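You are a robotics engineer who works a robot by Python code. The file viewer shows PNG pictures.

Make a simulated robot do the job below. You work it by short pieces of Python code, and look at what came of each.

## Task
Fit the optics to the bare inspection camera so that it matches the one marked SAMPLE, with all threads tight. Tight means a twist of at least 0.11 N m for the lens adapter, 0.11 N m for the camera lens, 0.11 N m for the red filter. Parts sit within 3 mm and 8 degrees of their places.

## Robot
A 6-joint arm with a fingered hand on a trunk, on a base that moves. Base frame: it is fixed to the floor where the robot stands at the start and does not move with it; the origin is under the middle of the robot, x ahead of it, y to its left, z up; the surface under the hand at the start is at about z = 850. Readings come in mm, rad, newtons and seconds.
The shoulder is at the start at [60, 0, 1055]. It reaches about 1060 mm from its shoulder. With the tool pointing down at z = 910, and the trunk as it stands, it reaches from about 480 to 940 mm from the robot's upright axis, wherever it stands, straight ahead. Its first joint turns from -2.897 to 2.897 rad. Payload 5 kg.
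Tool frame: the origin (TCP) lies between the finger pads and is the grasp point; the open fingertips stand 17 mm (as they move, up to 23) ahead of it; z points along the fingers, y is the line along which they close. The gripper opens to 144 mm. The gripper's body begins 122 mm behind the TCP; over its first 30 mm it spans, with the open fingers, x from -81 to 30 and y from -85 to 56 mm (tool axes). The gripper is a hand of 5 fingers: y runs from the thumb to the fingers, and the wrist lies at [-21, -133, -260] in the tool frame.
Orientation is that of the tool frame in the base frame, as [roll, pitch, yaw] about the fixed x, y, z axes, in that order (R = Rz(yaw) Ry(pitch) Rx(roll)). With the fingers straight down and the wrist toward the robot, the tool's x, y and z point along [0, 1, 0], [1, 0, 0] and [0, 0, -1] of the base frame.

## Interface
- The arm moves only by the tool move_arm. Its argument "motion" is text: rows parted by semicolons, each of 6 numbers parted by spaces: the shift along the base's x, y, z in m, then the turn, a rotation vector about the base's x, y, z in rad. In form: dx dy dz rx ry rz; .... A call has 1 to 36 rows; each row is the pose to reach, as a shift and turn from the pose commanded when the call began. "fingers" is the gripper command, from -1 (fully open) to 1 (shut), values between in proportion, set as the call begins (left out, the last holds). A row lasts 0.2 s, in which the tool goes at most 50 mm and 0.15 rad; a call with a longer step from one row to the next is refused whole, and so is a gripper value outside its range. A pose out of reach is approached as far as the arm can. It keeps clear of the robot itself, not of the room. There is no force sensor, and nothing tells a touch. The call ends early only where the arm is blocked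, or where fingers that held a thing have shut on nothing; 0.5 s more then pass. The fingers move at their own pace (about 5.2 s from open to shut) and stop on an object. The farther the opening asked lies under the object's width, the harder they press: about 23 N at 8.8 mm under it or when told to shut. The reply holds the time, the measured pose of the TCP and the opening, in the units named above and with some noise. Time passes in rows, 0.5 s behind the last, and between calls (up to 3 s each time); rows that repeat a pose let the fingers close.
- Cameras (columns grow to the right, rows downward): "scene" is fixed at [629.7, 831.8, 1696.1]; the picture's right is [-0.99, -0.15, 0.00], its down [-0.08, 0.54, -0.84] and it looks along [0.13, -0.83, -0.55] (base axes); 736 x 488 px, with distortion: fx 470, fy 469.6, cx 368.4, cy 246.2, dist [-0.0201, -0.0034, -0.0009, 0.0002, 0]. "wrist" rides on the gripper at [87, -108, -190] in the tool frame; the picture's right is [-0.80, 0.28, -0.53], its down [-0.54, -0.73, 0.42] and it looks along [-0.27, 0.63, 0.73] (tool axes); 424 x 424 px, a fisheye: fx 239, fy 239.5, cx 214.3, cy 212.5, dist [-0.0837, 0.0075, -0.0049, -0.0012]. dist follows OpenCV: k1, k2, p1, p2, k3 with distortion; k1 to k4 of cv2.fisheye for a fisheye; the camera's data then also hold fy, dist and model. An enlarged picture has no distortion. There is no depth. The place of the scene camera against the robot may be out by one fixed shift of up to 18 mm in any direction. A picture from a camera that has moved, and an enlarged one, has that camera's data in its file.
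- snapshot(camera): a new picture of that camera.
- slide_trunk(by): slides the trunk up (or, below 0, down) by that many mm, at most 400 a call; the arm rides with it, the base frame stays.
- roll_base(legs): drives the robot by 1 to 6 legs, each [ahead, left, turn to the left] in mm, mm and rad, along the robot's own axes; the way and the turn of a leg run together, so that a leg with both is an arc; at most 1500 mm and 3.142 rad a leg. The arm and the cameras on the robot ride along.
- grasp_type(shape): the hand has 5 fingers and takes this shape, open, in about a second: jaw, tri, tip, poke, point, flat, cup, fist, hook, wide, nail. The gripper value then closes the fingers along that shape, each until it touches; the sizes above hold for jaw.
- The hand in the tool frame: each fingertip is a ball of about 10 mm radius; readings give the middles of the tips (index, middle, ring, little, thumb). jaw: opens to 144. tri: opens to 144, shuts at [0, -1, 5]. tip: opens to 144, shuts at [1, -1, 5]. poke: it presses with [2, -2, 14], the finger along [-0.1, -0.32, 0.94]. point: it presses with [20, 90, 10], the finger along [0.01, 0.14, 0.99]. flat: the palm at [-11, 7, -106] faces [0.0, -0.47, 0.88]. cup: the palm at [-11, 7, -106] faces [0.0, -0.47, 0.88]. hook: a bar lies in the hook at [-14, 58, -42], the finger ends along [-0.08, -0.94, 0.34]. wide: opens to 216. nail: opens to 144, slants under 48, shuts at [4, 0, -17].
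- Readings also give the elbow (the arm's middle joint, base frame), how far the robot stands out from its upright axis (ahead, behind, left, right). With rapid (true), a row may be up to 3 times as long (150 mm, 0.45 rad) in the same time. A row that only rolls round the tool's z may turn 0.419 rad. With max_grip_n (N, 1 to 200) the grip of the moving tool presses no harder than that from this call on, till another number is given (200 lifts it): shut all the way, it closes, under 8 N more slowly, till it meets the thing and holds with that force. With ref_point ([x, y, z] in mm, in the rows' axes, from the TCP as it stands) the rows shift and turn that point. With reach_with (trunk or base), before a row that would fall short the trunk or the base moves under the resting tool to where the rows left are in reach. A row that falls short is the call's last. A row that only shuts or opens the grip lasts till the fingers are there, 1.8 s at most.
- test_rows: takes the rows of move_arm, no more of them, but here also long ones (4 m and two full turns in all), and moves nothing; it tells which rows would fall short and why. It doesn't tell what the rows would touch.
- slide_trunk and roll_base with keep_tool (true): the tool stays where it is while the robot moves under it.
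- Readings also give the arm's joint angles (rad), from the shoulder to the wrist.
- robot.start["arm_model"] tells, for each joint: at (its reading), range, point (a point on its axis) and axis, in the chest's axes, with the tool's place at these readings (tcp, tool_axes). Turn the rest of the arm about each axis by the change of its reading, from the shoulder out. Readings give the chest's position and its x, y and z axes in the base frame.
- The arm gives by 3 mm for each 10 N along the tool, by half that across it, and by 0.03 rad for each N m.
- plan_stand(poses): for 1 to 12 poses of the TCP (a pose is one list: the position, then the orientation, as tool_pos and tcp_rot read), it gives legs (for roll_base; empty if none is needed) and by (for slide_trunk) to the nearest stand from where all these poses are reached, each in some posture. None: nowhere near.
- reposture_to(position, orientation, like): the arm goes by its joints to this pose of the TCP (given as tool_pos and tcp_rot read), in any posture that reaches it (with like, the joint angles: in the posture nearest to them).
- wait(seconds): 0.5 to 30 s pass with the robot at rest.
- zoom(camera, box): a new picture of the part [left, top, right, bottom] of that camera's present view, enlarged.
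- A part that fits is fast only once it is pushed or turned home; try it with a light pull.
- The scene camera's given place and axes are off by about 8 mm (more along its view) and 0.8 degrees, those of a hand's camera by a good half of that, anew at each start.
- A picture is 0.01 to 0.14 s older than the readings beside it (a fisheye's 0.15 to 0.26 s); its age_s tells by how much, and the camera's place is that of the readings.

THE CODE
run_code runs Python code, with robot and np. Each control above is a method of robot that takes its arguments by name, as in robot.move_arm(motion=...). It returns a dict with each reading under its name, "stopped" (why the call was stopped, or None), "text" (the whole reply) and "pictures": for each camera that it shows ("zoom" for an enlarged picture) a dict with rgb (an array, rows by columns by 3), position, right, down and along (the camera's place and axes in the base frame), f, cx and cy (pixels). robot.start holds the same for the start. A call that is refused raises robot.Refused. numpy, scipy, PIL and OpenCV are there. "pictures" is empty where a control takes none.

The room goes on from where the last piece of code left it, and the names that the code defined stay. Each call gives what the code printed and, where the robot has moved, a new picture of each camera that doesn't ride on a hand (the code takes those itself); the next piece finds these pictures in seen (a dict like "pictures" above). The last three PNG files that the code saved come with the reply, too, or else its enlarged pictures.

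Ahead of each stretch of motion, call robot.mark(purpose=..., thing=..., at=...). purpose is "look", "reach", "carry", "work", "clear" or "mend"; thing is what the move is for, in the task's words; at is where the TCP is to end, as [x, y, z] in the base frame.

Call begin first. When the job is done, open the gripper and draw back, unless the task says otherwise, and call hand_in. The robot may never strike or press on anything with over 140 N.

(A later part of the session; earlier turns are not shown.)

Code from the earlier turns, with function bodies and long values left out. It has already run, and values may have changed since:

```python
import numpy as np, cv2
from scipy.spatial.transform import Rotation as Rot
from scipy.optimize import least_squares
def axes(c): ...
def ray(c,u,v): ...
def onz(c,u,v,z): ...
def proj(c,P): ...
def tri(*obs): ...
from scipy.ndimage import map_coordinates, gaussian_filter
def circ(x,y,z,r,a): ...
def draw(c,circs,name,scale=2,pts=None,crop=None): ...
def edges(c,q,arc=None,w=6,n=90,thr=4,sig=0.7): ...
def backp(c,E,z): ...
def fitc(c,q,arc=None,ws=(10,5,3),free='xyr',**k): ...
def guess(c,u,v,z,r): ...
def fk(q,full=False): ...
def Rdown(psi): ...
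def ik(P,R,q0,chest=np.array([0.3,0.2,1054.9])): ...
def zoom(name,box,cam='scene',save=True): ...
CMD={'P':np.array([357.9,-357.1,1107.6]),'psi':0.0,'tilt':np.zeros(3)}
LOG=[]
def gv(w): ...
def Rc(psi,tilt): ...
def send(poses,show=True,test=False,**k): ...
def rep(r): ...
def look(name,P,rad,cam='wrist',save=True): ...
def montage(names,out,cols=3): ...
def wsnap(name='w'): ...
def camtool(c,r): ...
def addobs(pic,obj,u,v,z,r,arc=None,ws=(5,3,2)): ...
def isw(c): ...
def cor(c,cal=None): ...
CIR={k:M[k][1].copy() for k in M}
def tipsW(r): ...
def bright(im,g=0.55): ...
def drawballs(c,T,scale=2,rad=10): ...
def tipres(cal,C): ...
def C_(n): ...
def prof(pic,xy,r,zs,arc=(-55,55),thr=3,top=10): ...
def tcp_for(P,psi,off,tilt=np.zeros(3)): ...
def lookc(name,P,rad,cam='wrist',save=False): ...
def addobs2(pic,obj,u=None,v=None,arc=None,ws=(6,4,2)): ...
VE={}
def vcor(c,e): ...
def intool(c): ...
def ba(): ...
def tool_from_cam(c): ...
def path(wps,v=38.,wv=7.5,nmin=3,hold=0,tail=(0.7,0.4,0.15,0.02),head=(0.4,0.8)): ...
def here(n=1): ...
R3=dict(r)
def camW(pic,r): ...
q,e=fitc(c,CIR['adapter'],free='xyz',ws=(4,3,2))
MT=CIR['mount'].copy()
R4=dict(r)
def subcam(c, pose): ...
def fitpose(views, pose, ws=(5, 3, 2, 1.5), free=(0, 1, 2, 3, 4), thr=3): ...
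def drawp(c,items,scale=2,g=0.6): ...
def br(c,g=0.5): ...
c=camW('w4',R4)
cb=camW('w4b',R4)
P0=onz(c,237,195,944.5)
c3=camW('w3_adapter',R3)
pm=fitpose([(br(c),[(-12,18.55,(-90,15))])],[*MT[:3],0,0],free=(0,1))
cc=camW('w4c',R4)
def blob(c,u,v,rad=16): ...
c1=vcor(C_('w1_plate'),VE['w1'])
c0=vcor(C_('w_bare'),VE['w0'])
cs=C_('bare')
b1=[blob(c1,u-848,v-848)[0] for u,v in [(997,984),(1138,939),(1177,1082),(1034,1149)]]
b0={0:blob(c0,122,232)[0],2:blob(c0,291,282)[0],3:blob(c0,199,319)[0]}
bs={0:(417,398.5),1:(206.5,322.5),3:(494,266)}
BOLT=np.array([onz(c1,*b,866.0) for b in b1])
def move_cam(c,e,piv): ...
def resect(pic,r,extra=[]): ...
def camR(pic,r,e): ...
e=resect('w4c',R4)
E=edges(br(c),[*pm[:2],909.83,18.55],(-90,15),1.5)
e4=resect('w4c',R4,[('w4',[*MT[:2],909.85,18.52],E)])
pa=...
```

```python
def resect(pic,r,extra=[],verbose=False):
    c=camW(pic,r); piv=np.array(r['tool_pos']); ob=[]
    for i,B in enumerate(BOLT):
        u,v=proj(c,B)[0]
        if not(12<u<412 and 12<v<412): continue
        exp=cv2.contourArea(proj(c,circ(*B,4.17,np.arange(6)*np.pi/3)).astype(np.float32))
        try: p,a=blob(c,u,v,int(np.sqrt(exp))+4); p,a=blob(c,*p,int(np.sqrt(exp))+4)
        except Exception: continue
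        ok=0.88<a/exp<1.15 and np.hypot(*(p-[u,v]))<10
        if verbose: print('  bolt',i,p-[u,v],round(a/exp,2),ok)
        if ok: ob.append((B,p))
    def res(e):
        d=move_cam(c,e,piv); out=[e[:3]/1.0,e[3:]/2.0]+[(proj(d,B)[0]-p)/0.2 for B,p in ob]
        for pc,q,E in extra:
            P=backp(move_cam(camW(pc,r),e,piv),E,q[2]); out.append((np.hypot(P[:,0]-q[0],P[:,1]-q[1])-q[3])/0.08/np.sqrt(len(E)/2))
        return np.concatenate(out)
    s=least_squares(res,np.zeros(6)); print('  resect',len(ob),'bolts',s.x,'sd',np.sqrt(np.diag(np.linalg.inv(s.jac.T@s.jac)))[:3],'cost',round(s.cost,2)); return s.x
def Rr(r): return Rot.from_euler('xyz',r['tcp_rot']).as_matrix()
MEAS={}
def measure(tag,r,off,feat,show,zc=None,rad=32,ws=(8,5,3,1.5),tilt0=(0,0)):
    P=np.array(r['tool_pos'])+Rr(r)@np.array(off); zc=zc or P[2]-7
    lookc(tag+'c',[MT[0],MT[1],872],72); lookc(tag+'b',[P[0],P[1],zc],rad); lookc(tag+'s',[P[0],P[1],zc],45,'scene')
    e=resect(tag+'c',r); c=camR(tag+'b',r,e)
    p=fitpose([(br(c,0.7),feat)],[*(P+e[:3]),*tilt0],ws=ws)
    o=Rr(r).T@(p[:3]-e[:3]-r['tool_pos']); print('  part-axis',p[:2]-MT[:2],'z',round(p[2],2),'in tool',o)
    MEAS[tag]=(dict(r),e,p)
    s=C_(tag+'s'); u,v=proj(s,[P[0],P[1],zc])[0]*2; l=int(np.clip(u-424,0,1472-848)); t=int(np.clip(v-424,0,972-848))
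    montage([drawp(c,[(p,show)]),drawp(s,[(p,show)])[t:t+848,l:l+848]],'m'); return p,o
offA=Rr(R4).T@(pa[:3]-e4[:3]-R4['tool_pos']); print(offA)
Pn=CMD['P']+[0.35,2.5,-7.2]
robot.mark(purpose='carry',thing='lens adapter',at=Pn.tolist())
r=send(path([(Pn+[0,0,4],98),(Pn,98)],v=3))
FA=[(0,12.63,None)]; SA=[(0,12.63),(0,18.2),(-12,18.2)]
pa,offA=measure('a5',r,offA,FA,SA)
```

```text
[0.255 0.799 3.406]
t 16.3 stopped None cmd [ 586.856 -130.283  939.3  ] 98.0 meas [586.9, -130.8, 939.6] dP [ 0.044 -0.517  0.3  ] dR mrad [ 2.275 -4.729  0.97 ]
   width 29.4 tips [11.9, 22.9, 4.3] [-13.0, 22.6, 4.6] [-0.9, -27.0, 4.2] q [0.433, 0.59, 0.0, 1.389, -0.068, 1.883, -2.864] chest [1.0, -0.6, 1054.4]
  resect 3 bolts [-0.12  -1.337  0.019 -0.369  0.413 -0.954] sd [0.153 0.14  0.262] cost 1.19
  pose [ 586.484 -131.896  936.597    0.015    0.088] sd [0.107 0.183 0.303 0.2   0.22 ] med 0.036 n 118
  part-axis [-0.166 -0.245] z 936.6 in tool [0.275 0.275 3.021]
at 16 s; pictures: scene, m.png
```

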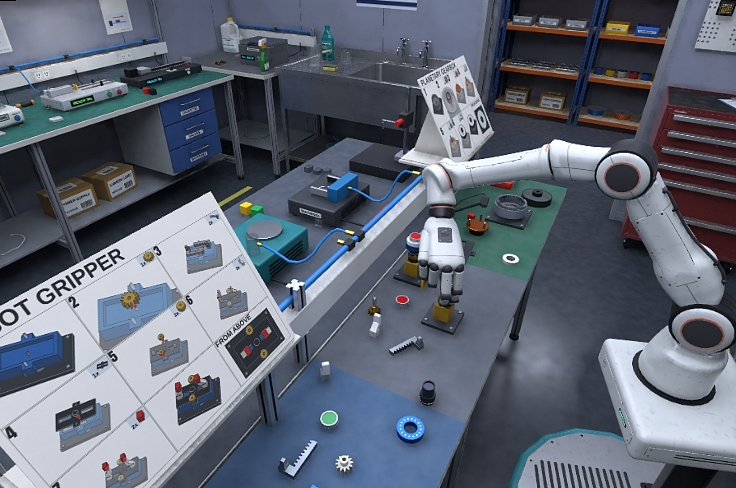

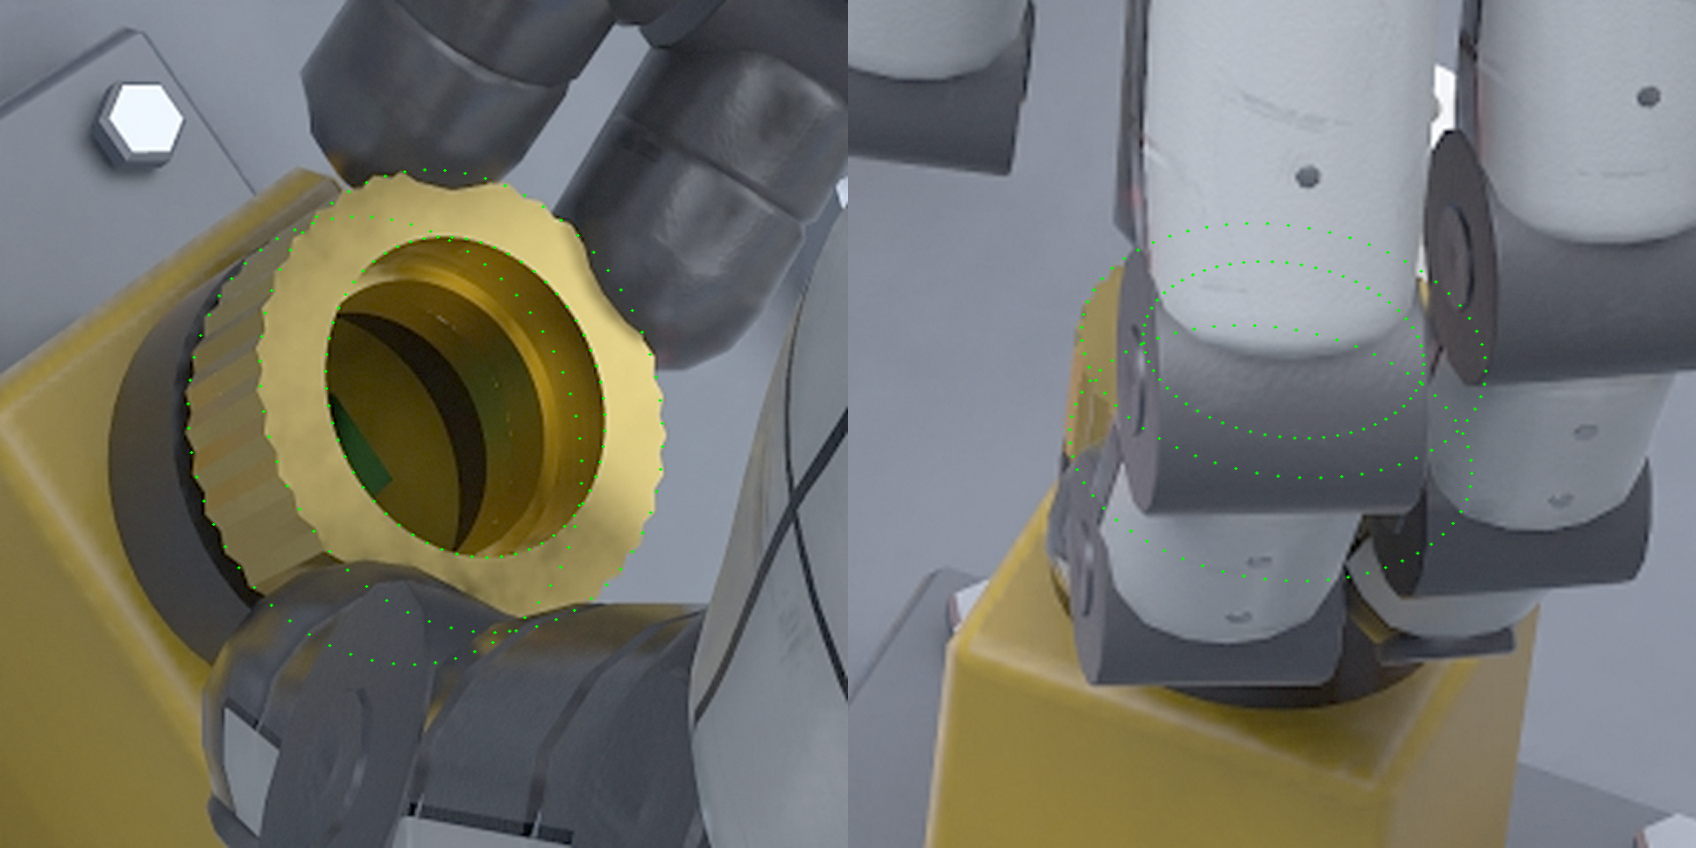

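```python
def turn(psi,dP=(0,0,0),wv=8.2,**k):
    return send(path([(CMD['P']+np.array(dP),psi)],wv=wv,head=(0.5,),tail=(0.6,0.25,0.03)),**k)
robot.mark(purpose='work',thing='lens adapter',at=(CMD['P']+[0,0,-2]).tolist())
P0=CMD['P'].copy()
r=send(path([(P0+[0,0,-0.9],88),(P0+[0,-0.5,-1.7],-10)],wv=8.2,head=(0.5,),tail=(0.6,0.25,0.03)))
pa,offA=measure('a6',r,offA,FA,SA)
```

```text
t 19.9 stopped None cmd [ 586.856 -130.783  937.6  ] -10.0 meas [585.1, -131.4, 937.5] dP [-1.756 -0.617 -0.1  ] dR mrad [ 0.359 -3.712 -1.265]
   width 30.8 tips [11.9, 22.9, 4.3] [-13.0, 22.6, 4.6] [-1.6, -27.2, 2.2] q [0.319, 0.045, 0.0, 2.149, 0.194, 0.367, -0.48] chest [0.3, 0.1, 1055.2]
  resect 3 bolts [ 1.045  0.078  1.182 -0.372  0.848  2.092] sd [0.136 0.153 0.258] cost 2.34
  pose [ 586.337 -131.535  936.24     0.015   -0.018] sd [0.158 0.164 0.324 0.235 0.212] med 0.041 n 115
  part-axis [-0.313  0.117] z 936.24 in tool [-0.178  0.218  2.443]
at 20 s; pictures: scene, m.png
```

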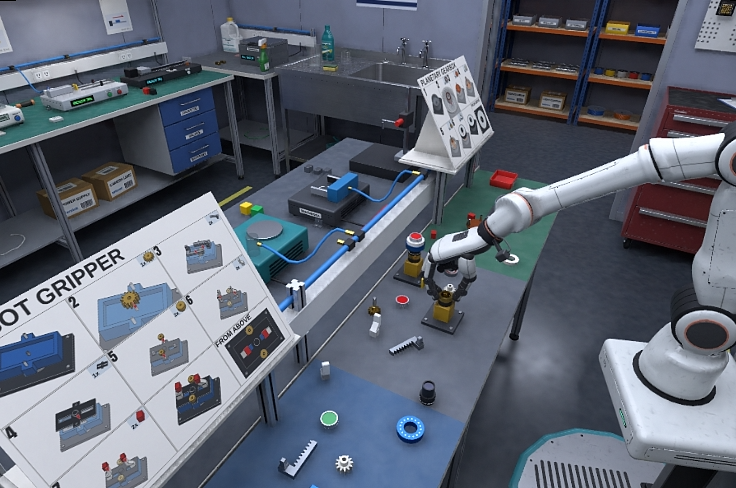

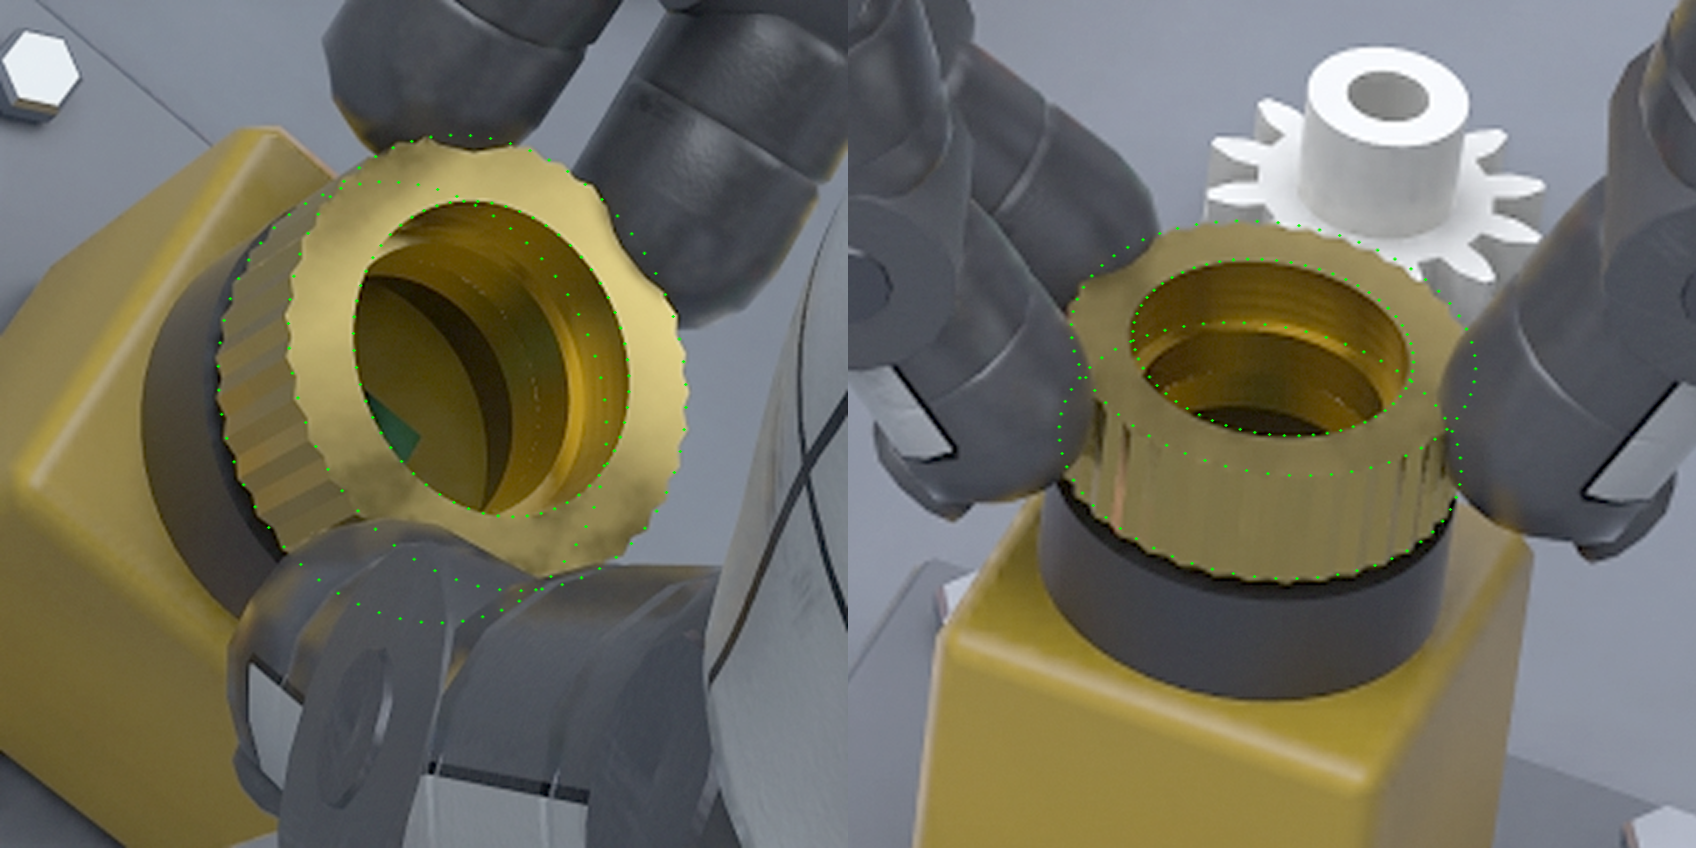

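```python
def send(poses,show=True,test=False,**k):
    R0=Rc(CMD['psi'],CMD['tilt']); rows=[]; prev=np.zeros(3)
    for P,psi,tilt in poses:
        rv=Rot.from_matrix(Rc(psi,tilt)@R0.T).as_rotvec(); n=np.linalg.norm(rv)
        if n>1e-6:
            alt=rv*(n-2*np.pi)/n
            if np.linalg.norm(alt-prev)<np.linalg.norm(rv-prev): rv=alt
        prev=rv; rows.append(' '.join('%.6f'%x for x in np.r_[(np.array(P)-CMD['P'])/1000,rv]))
    if test: return robot.test_rows(motion='; '.join(rows))
    r=robot.move_arm(motion='; '.join(rows),**k)
    P,psi,tilt=poses[-1]; CMD.update(P=np.array(P,float),psi=float(psi),tilt=np.array(tilt,float))
    LOG.append((dict(CMD),{a:b for a,b in r.items() if a!='pictures'}))
    if show: rep(r)
    if r['stopped']: raise RuntimeError('stopped: '+str(r['stopped']))
    return r
def zaxis(tag,feat,scene=True):
    r,e,p=MEAS[tag]
    a=fitpose([(br(camR(tag+'b',r,e),0.7),feat)],[*MT[:2],p[2],0,0],free=(2,),ws=(4,2,1.5))
    if scene: b=fitpose([(br(C_(tag+'s'),0.7),feat)],[*MT[:2],p[2],0,0],free=(2,),ws=(4,2,1.5))
    return a[2]
zaxis('a5',FA,False); zaxis('a6',FA)
pp=path([(CMD['P']+[0,-0.5,-0.9],-228)],wv=8.2,head=(0.5,),tail=(0.6,0.25,0.03))
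t=send(pp,test=True); print(t['text'])
if 'short' not in t['text'] or 'no row' in t['text'].lower():
    r=send(pp); pa,offA=measure('a7',r,offA,FA,SA); zaxis('a7',FA)
```

```text
pose [ 586.65  -131.652  936.175    0.       0.   ] sd [0.025] med 0.039 n 118
  pose [ 586.65  -131.652  935.828    0.       0.   ] sd [0.032] med 0.076 n 90
  pose [ 586.65  -131.652  935.817    0.       0.   ] sd [0.017] med 0.056 n 118
every row is in reach
fingertips at the last pose, as now bent (base frame): [[562.0, -123.0, 932.0], [582.0, -107.0, 932.0], [618.0, -112.0, 1030.0], [631.0, -103.0, 1037.0], [606.0, -151.0, 934.0]]
t 26.0 stopped None cmd [ 586.856 -131.283  936.7  ] -228.0 meas [587.2, -132.0, 938.3] dP [ 0.344 -0.717  1.6  ] dR mrad [-6.686  2.05   1.565]
   width 30.7 tips [13.9, 23.8, 5.4] [-12.2, 23.4, 5.2] [0.3, -26.3, 3.9] q [0.328, 0.73, 0.0, 1.166, -0.529, 2.286, 2.806] chest [1.2, -1.4, 1055.0]
  resect 2 bolts [ 0.073  0.007  0.078 -1.702 -4.851 16.009] sd [0.144 0.191 0.381] cost 54.52
  pose [ 586.386 -131.743  935.863   -0.242   -0.448] sd [0.028 0.204 0.299 0.211 0.222] med 0.037 n 116
  part-axis [-0.264 -0.092] z 935.86 in tool [0.476 0.789 2.515]
  pose [ 586.65  -131.652  935.755    0.       0.   ] sd [0.043] med 0.085 n 53
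  pose [ 586.65  -131.652  935.334    0.       0.   ] sd [0.024] med 0.063 n 89
at 26 s; pictures: scene, m.png
```

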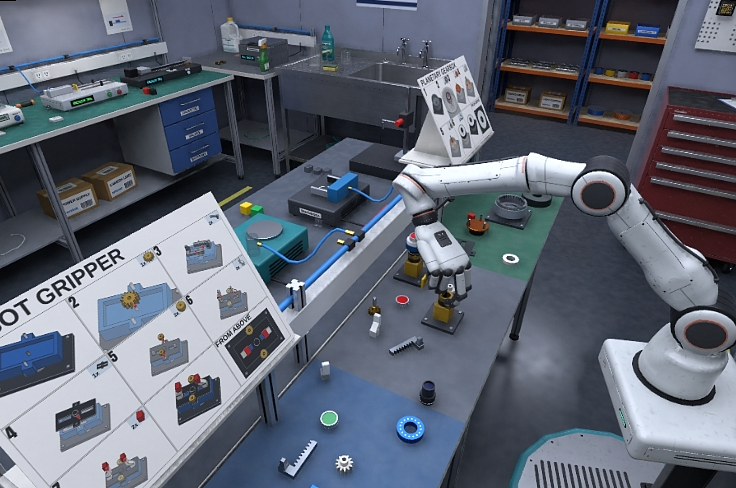

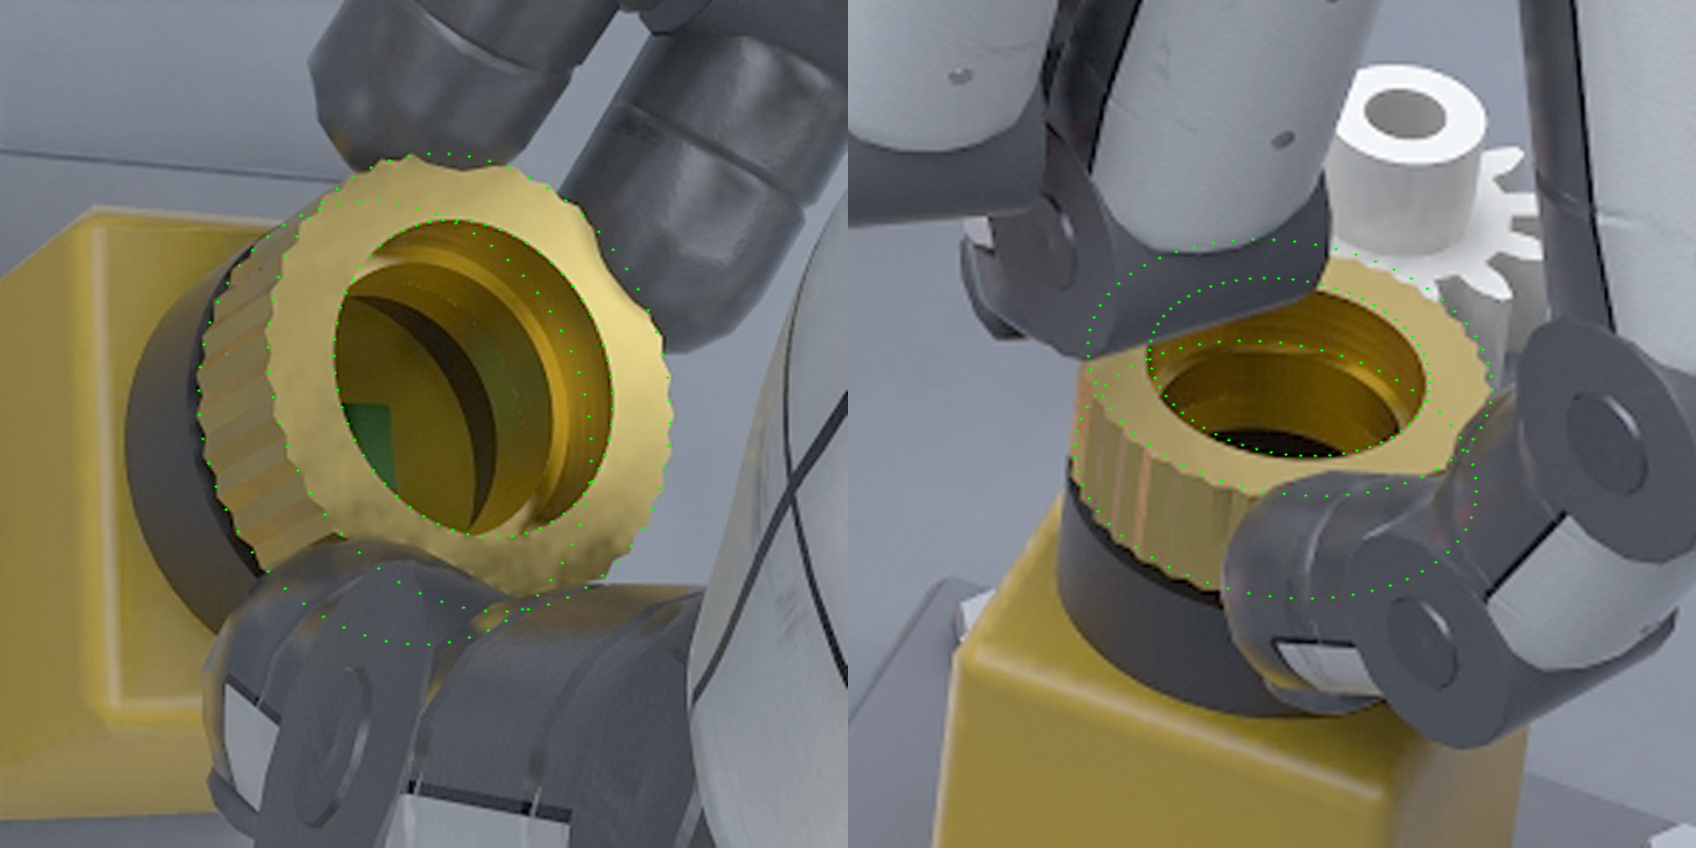

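```python
def back(psi,w=54,wv=15):
    return send(here(1)+path([(CMD['P'],psi)],wv=wv,head=(0.4,0.8),tail=(0.7,0.35,0.08)),fingers=gv(w))
def grip(P,n=15):
    return send([(np.array(P,float),CMD['psi'],CMD['tilt'])]*2,fingers=1,max_grip_n=n)
robot.mark(purpose='work',thing='lens adapter',at=[586.8,-131,935.5])
r=back(98)
pa,_=measure('a8',r,[0,1,1.5],FA,SA); zaxis('a8',FA)
```

```text
t 33.5 stopped None cmd [ 586.856 -131.283  936.7  ] 98.0 meas [587.0, -131.0, 936.1] dP [ 0.144  0.283 -0.6  ] dR mrad [3.138 3.472 0.961]
   width 55.7 tips [12.9, 36.9, 5.1] [-11.5, 36.3, 4.7] [0.1, -37.8, 4.2] q [0.431, 0.599, 0.0, 1.384, -0.07, 1.885, -2.862] chest [1.0, -1.6, 1055.0]
  resect 4 bolts [ 0.874 -0.672  1.332 -0.371 -1.982 -0.161] sd [0.133 0.129 0.229] cost 3.17
  pose [ 587.002 -131.599  935.291    0.06     0.285] sd [0.102 0.183 0.299 0.195 0.218] med 0.033 n 117
  part-axis [0.352 0.052] z 935.29 in tool [0.847 0.187 2.144]
  pose [ 586.65  -131.652  935.557    0.       0.   ] sd [0.039] med 0.088 n 49
  pose [ 586.65  -131.652  935.099    0.       0.   ] sd [0.045] med 0.064 n 23
at 33 s; pictures: scene, m.png
```

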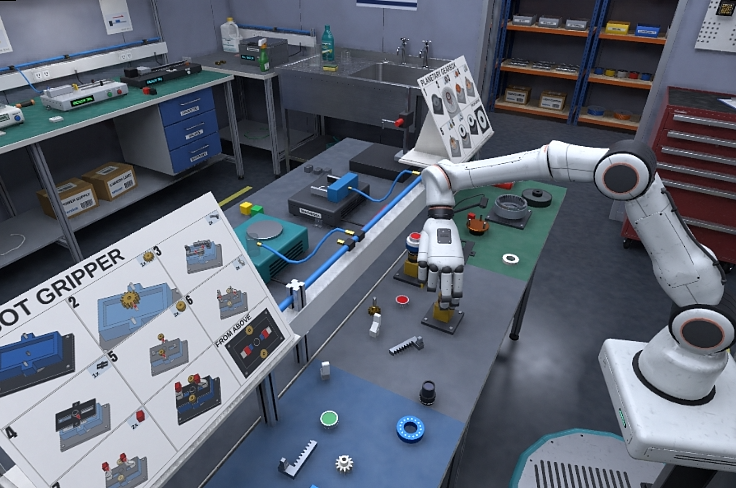

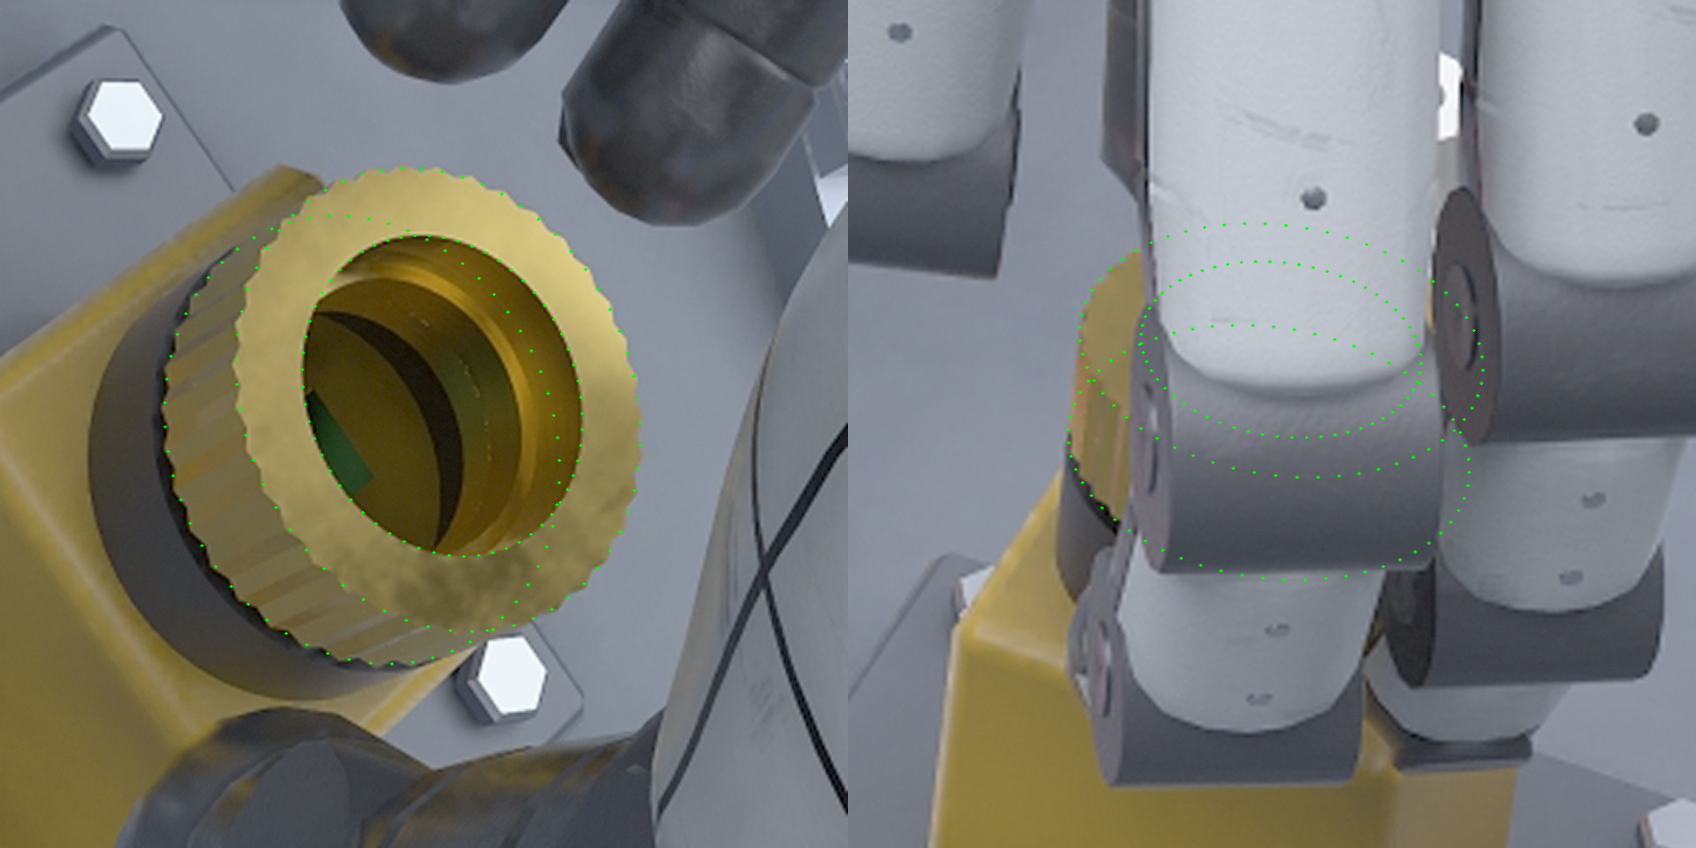

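```python
def stroke(P,psi,n=15,wv=11.5):
    P=np.array(P,float); save=CMD['P'].copy(); first=[(P,CMD['psi'],CMD['tilt'])]*(2 if np.linalg.norm(P-save)>1e-6 else 1)
    CMD['P']=P; pp=path([(P,psi)],wv=wv,head=(0.4,0.8),tail=(0.6,0.25,0.02)); CMD['P']=save
    return send(first+pp,fingers=1,max_grip_n=n)
r=stroke([586.6,-131.4,935.6],-228)
pa,offA=measure('a9',r,[0,0.5,2],FA,SA); zaxis('a9',FA)
```

```text
t 40.8 stopped None cmd [ 586.6 -131.4  935.6] -228.0 meas [586.1, -131.4, 935.5] dP [-0.5  0.  -0.1] dR mrad [-3.421  7.682 -1.456]
   width 27.0 tips [13.4, 23.3, 5.4] [-12.9, 22.3, 4.4] [-0.5, -27.3, 3.7] q [0.33, 0.735, 0.0, 1.166, -0.527, 2.285, 2.81] chest [0.9, -1.6, 1055.0]
  resect 2 bolts [ 0.336 -1.001  0.285 -2.069 -5.084 16.65 ] sd [0.139 0.188 0.376] cost 59.71
  pose [ 586.485 -131.586  934.984   -0.208   -0.289] sd [0.026 0.2   0.287 0.201 0.205] med 0.004 n 115
  part-axis [-0.165  0.066] z 934.98 in tool [-0.588  0.572  0.798]
  pose [ 586.65  -131.652  935.058    0.       0.   ] sd [0.031] med 0.082 n 90
  pose [ 586.65  -131.652  934.725    0.       0.   ] sd [0.019] med 0.055 n 86
at 41 s; pictures: scene, m.png
```

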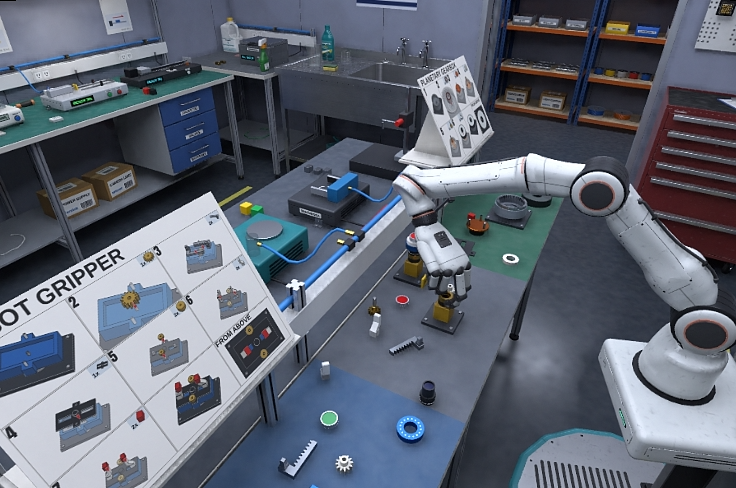

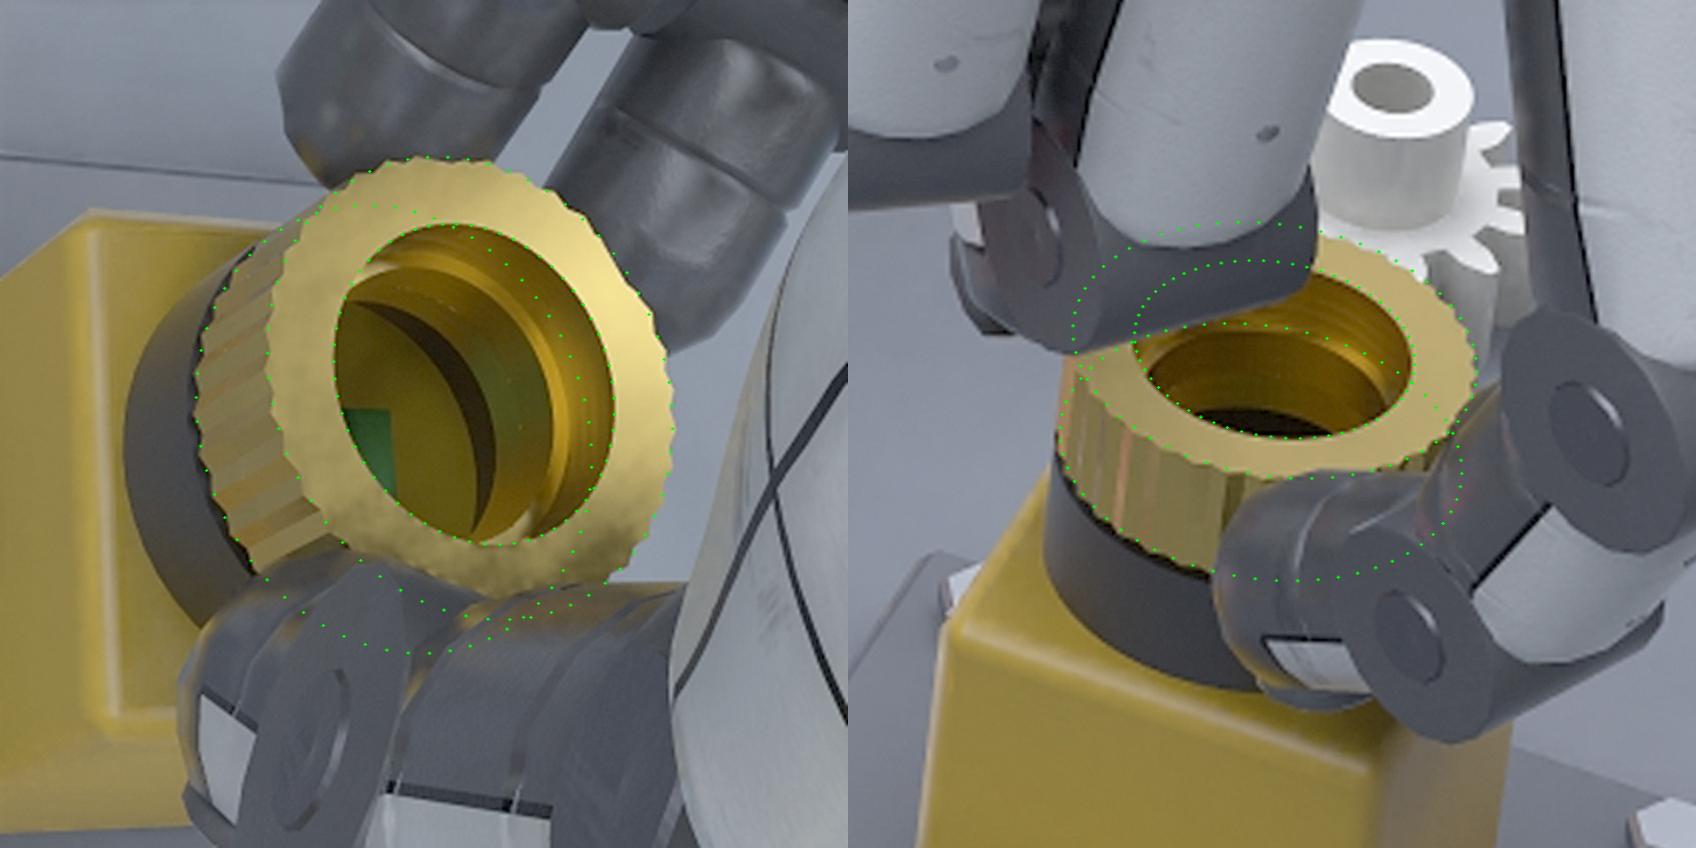

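```python
print('sample',prof('sample2',CIR['sred'],18.35,np.arange(940,905,-0.05),top=6))
r=back(98)
r=stroke([586.6,-131.4,935.4],-228)
pa,offA=measure('a10',r,[0,0.5,1.5],FA,SA); zaxis('a10',FA)
def phase(c,z,r0,arcs,N=None,dr=0.25):
    # knurl phase (deg of world angle) from the toothed outline at height z
    out=[]
    a=np.concatenate([np.radians(np.arange(a0,a1,0.25)) for a0,a1 in arcs])+np.arctan2(c['position'][1]-MT[1],c['position'][0]-MT[0])
    g=bright(c['rgb']).astype(float); g=g[...,0]
    v=np.mean([map_coordinates(g,proj(c,circ(*MT[:2],z,r0+d,a))[:,::-1].T,order=3) for d in (-dr,0,dr)],0)
    v=v-gaussian_filter(v,24)
    Ns=range(24,60) if N is None else [N]
    F=[(np.sum(v*np.exp(1j*n*a))/len(a),n) for n in Ns]; f,n=max(F,key=lambda t:abs(t[0]))
    return n,round(float(np.degrees(np.angle(f))/n%(360/n)),2),round(float(abs(f)),1)
for tag,zz in [('a6',935.82),('a7',935.33),('a9',934.72),('a10',934.1)]:
    print(tag,phase(C_(tag+'s'),zz-12,18.2,[(-60,-10)] if tag!='a6' else [(-55,55)]))
r8,e8,_=MEAS['a8']; print('a8',phase(camR('a8b',r8,e8),935.5-12,18.2,[(-70,70)]))
```

```text
sample [(939.1, 4), (935.4, 19), (934.4, 43), (922.3, 22), (910.2, 29), (908.0, 4)]
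t 48.5 stopped None cmd [ 586.6 -131.4  935.6] 98.0 meas [586.2, -131.5, 935.7] dP [-0.4 -0.1  0.1] dR mrad [ 3.558  0.496 -2.034]
   width 51.8 tips [11.4, 37.7, 5.8] [-12.0, 36.6, 6.8] [-0.1, -37.3, 4.3] q [0.435, 0.595, 0.0, 1.391, -0.065, 1.876, -2.862] chest [1.0, -1.6, 1055.0]
t 57.1 stopped None cmd [ 586.6 -131.4  935.4] -228.0 meas [585.9, -130.9, 935.3] dP [-0.7  0.5 -0.1] dR mrad [-2.522  0.42   0.556]
   width 26.1 tips [12.8, 22.3, 6.4] [-13.0, 22.3, 6.3] [-0.3, -27.2, 4.0] q [0.33, 0.73, 0.0, 1.173, -0.52, 2.278, 2.808] chest [1.3, -1.4, 1055.0]
  resect 2 bolts [ 0.47  -1.005  0.025 -0.434 -0.562  1.729] sd [0.139 0.188 0.374] cost 1.27
  pose [ 586.3   -131.686  934.521   -0.172   -0.315] sd [0.025 0.211 0.303 0.212 0.215] med 0.036 n 114
  part-axis [-0.35  -0.034] z 934.52 in tool [-0.096  0.212  0.803]
  pose [ 586.65  -131.652  934.554    0.       0.   ] sd [0.046] med 0.083 n 38
  pose [ 586.65  -131.652  934.179    0.       0.   ] sd [0.023] med 0.062 n 86
a6 (36, 9.81, 14.3)
a7 (36, 1.2, 14.8)
a9 (36, 8.81, 13.6)
a10 (36, 3.89, 13.8)
a8 (36, 1.82, 12.7)
at 57 s; pictures: scene, m.png
```

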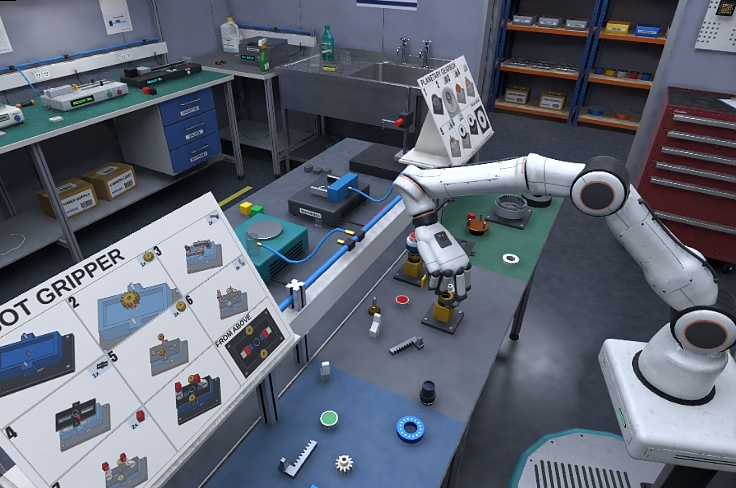

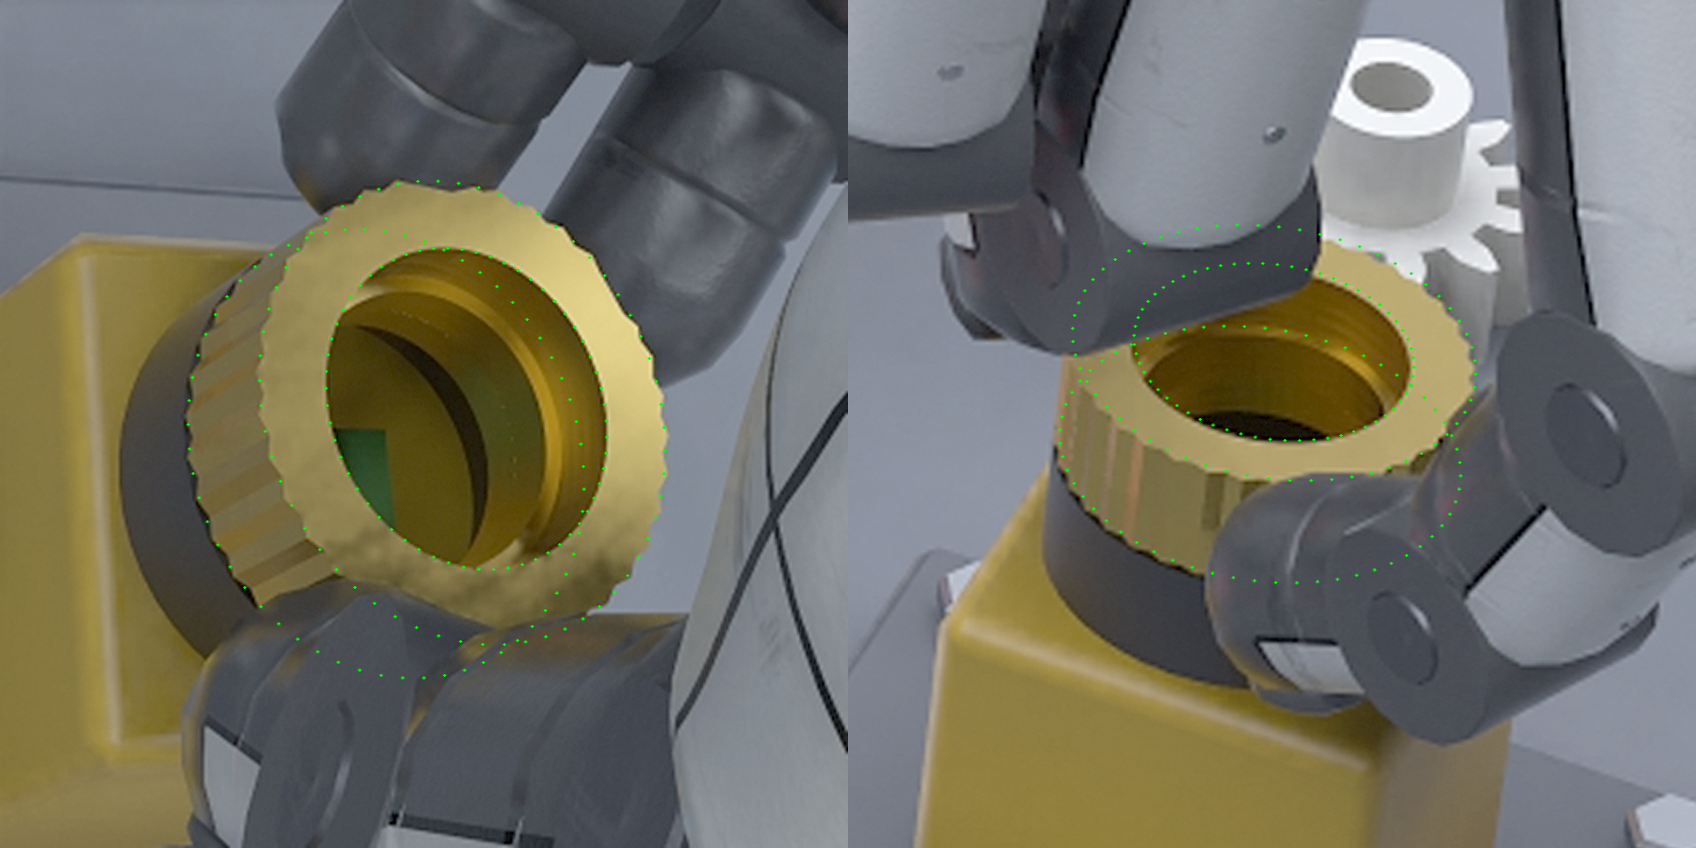

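```python
def stroke(P,psi,n=15,wv=11.5):
    return send(here(1)+path([(np.array(P,float),psi)],wv=wv,head=(0.4,0.8),tail=(0.6,0.25,0.02)),fingers=1,max_grip_n=n)
def aph(tag,zz=934.1):
    r_,e_,_=MEAS[tag]; print(tag,'phase wrist',phase(camR(tag+'b',r_,e_),zz+0.35-12,18.2,[(-70,10)],36),'scene',phase(C_(tag+'s'),zz-12,18.2,[(-55,55)],36))
aph('a10')
r=back(90)
pa,_=measure('a11',r,[0,0.5,1.5],FA,SA); aph('a11')
r=stroke(CMD['P'],5,wv=8)
pa,offA=measure('a12',r,[0,0.5,1.5],FA,SA); zaxis('a12',FA); aph('a12')
```

```text
a10 phase wrist (36, 3.24, 11.0) scene (36, 3.65, 5.3)
t 64.2 stopped None cmd [ 586.6 -131.4  935.4] 90.0 meas [586.9, -131.6, 936.0] dP [ 0.3 -0.2  0.6] dR mrad [ 0.597 -5.     1.594]
   width 54.8 tips [11.0, 36.7, 6.0] [-12.8, 36.7, 5.8] [0.1, -38.7, 3.8] q [0.452, 0.55, 0.0, 1.461, 0.031, 1.763, -2.733] chest [1.0, -1.6, 1055.0]
  resect 3 bolts [  0.433  -0.533   0.859   1.304   1.793 -13.399] sd [0.149 0.134 0.255] cost 30.27
  pose [ 586.996 -132.16   934.697    0.107    0.309] sd [0.122 0.155 0.281 0.194 0.211] med 0.004 n 116
  part-axis [ 0.346 -0.509] z 934.7 in tool [ 0.349 -0.028  2.161]
a11 phase wrist (36, 4.71, 9.0) scene (36, 3.11, 1.7)
t 68.3 stopped None cmd [ 586.6 -131.4  935.4] 5.0 meas [586.1, -131.9, 934.6] dP [-0.5 -0.5 -0.8] dR mrad [ 2.132 -1.411  0.936]
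   width 29.4 tips [12.5, 23.4, 5.1] [-11.8, 22.9, 5.6] [0.6, -27.2, 3.4] q [0.396, 0.094, 0.0, 2.101, 0.562, 0.524, -1.173] chest [0.7, 0.4, 1054.5]
  resect 3 bolts [-0.092  0.278  0.9   -3.808  3.857 23.572] sd [0.135 0.147 0.259] cost 92.46
  pose [ 586.475 -131.179  934.211   -0.317    0.105] sd [0.166 0.1   0.277 0.215 0.194] med 0.008 n 118
  part-axis [-0.175  0.472] z 934.21 in tool [0.397 0.502 1.291]
  pose [ 586.65  -131.652  933.733    0.       0.   ] sd [0.045] med 0.071 n 42
  pose [ 586.65  -131.652  933.938    0.       0.   ] sd [0.016] med 0.058 n 119
a12 phase wrist (36, 0.4, 2.0) scene (36, 8.84, 9.9)
at 68 s; pictures: scene, m.png
```

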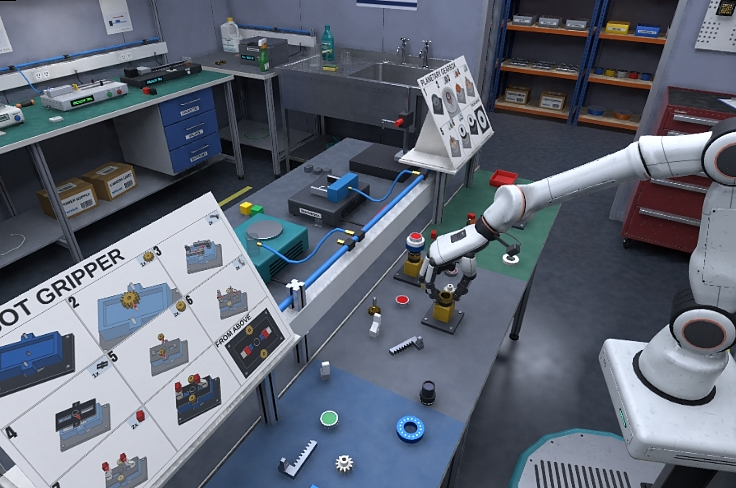

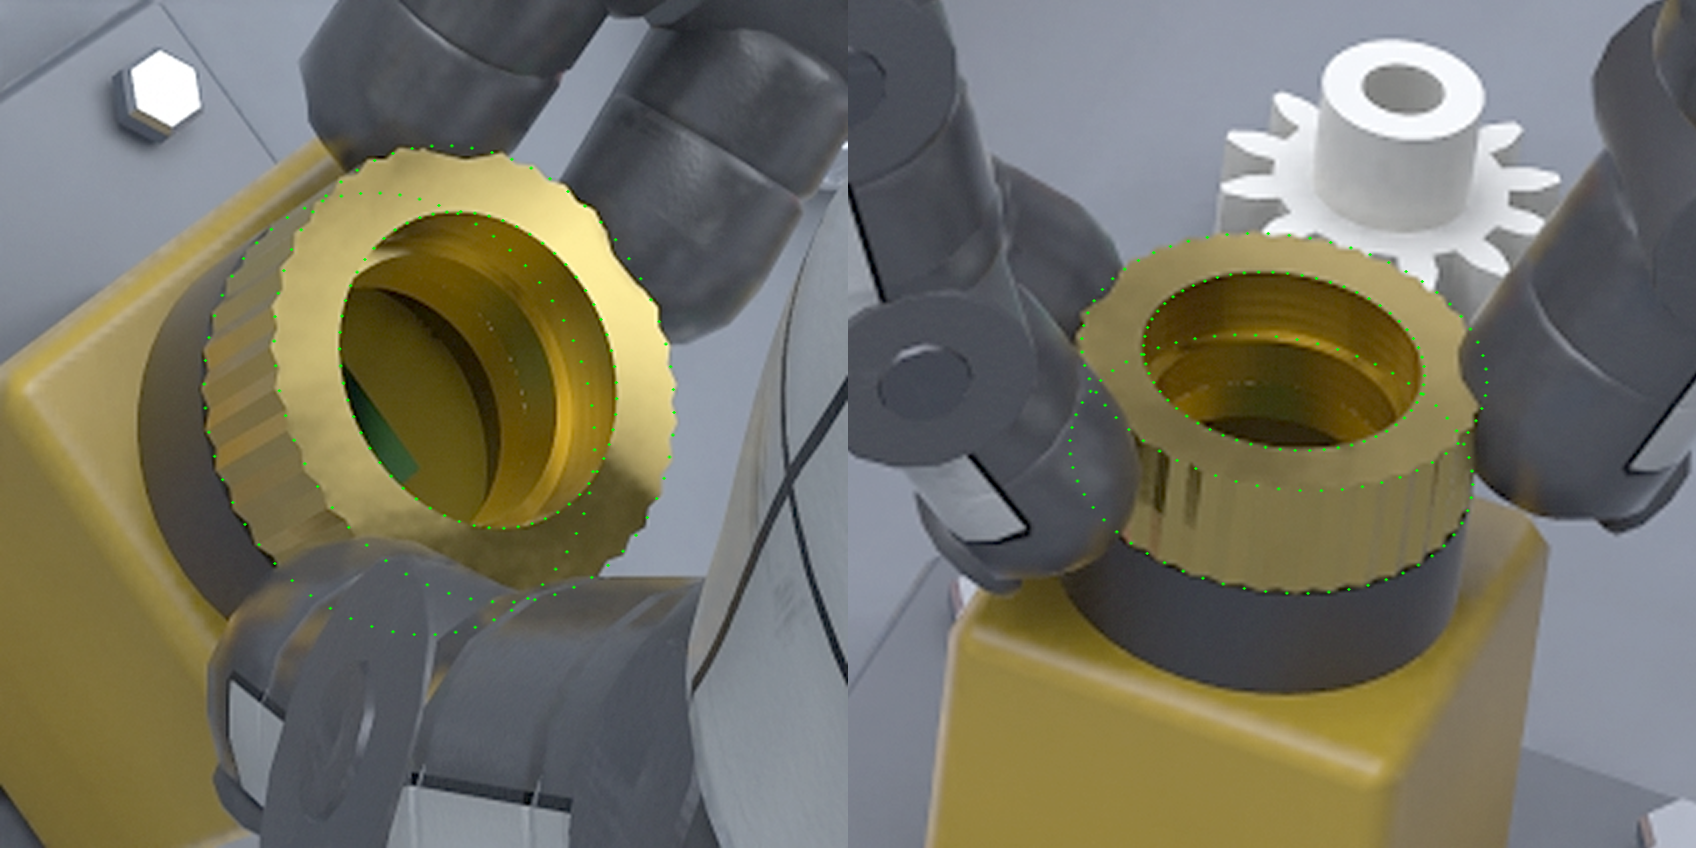

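```python
r=turn(-70,(0,0,-0.1),wv=7)
pa,offA=measure('a13',r,[0,0.5,1.5],FA,SA); zaxis('a13',FA); aph('a13',933.85)
for arcs in ([(-60,-20)],[(-20,20)],[(20,60)]): print(arcs,phase(C_('a13s'),921.85,18.2,arcs,36),phase(C_('a12s'),921.95,18.2,arcs,36))
```

```text
t 72.1 stopped None cmd [ 586.6 -131.4  935.3] -70.0 meas [585.8, -132.1, 935.0] dP [-0.8 -0.7 -0.3] dR mrad [-1.936  3.55   5.935]
   width 29.2 tips [12.5, 23.4, 5.1] [-11.8, 22.9, 5.6] [-0.9, -27.3, 3.7] q [0.031, 0.175, 0.0, 2.002, -1.086, 1.028, 1.417] chest [0.9, 0.9, 1054.5]
  resect 3 bolts [ 0.726  1.423  0.361  0.775 -0.054 -0.172] sd [0.144 0.139 0.269] cost 1.7
  pose [ 586.632 -131.346  934.244   -0.03    -0.13 ] sd [0.066 0.21  0.31  0.216 0.22 ] med 0.04 n 116
  part-axis [-0.018  0.306] z 934.24 in tool [-0.129  0.663  1.118]
  pose [ 586.65  -131.652  933.832    0.       0.   ] sd [0.029] med 0.056 n 109
  pose [ 586.65  -131.652  933.784    0.       0.   ] sd [0.027] med 0.088 n 74
a13 phase wrist (36, 1.21, 9.7) scene (36, 9.75, 5.0)
[(-60, -20)] (36, 9.58, 10.2) (36, 8.77, 7.2)
[(-20, 20)] (36, 0.21, 2.2) (36, 9.05, 10.6)
[(20, 60)] (36, 0.47, 1.6) (36, 8.87, 12.6)
at 72 s; pictures: scene, m.png
```

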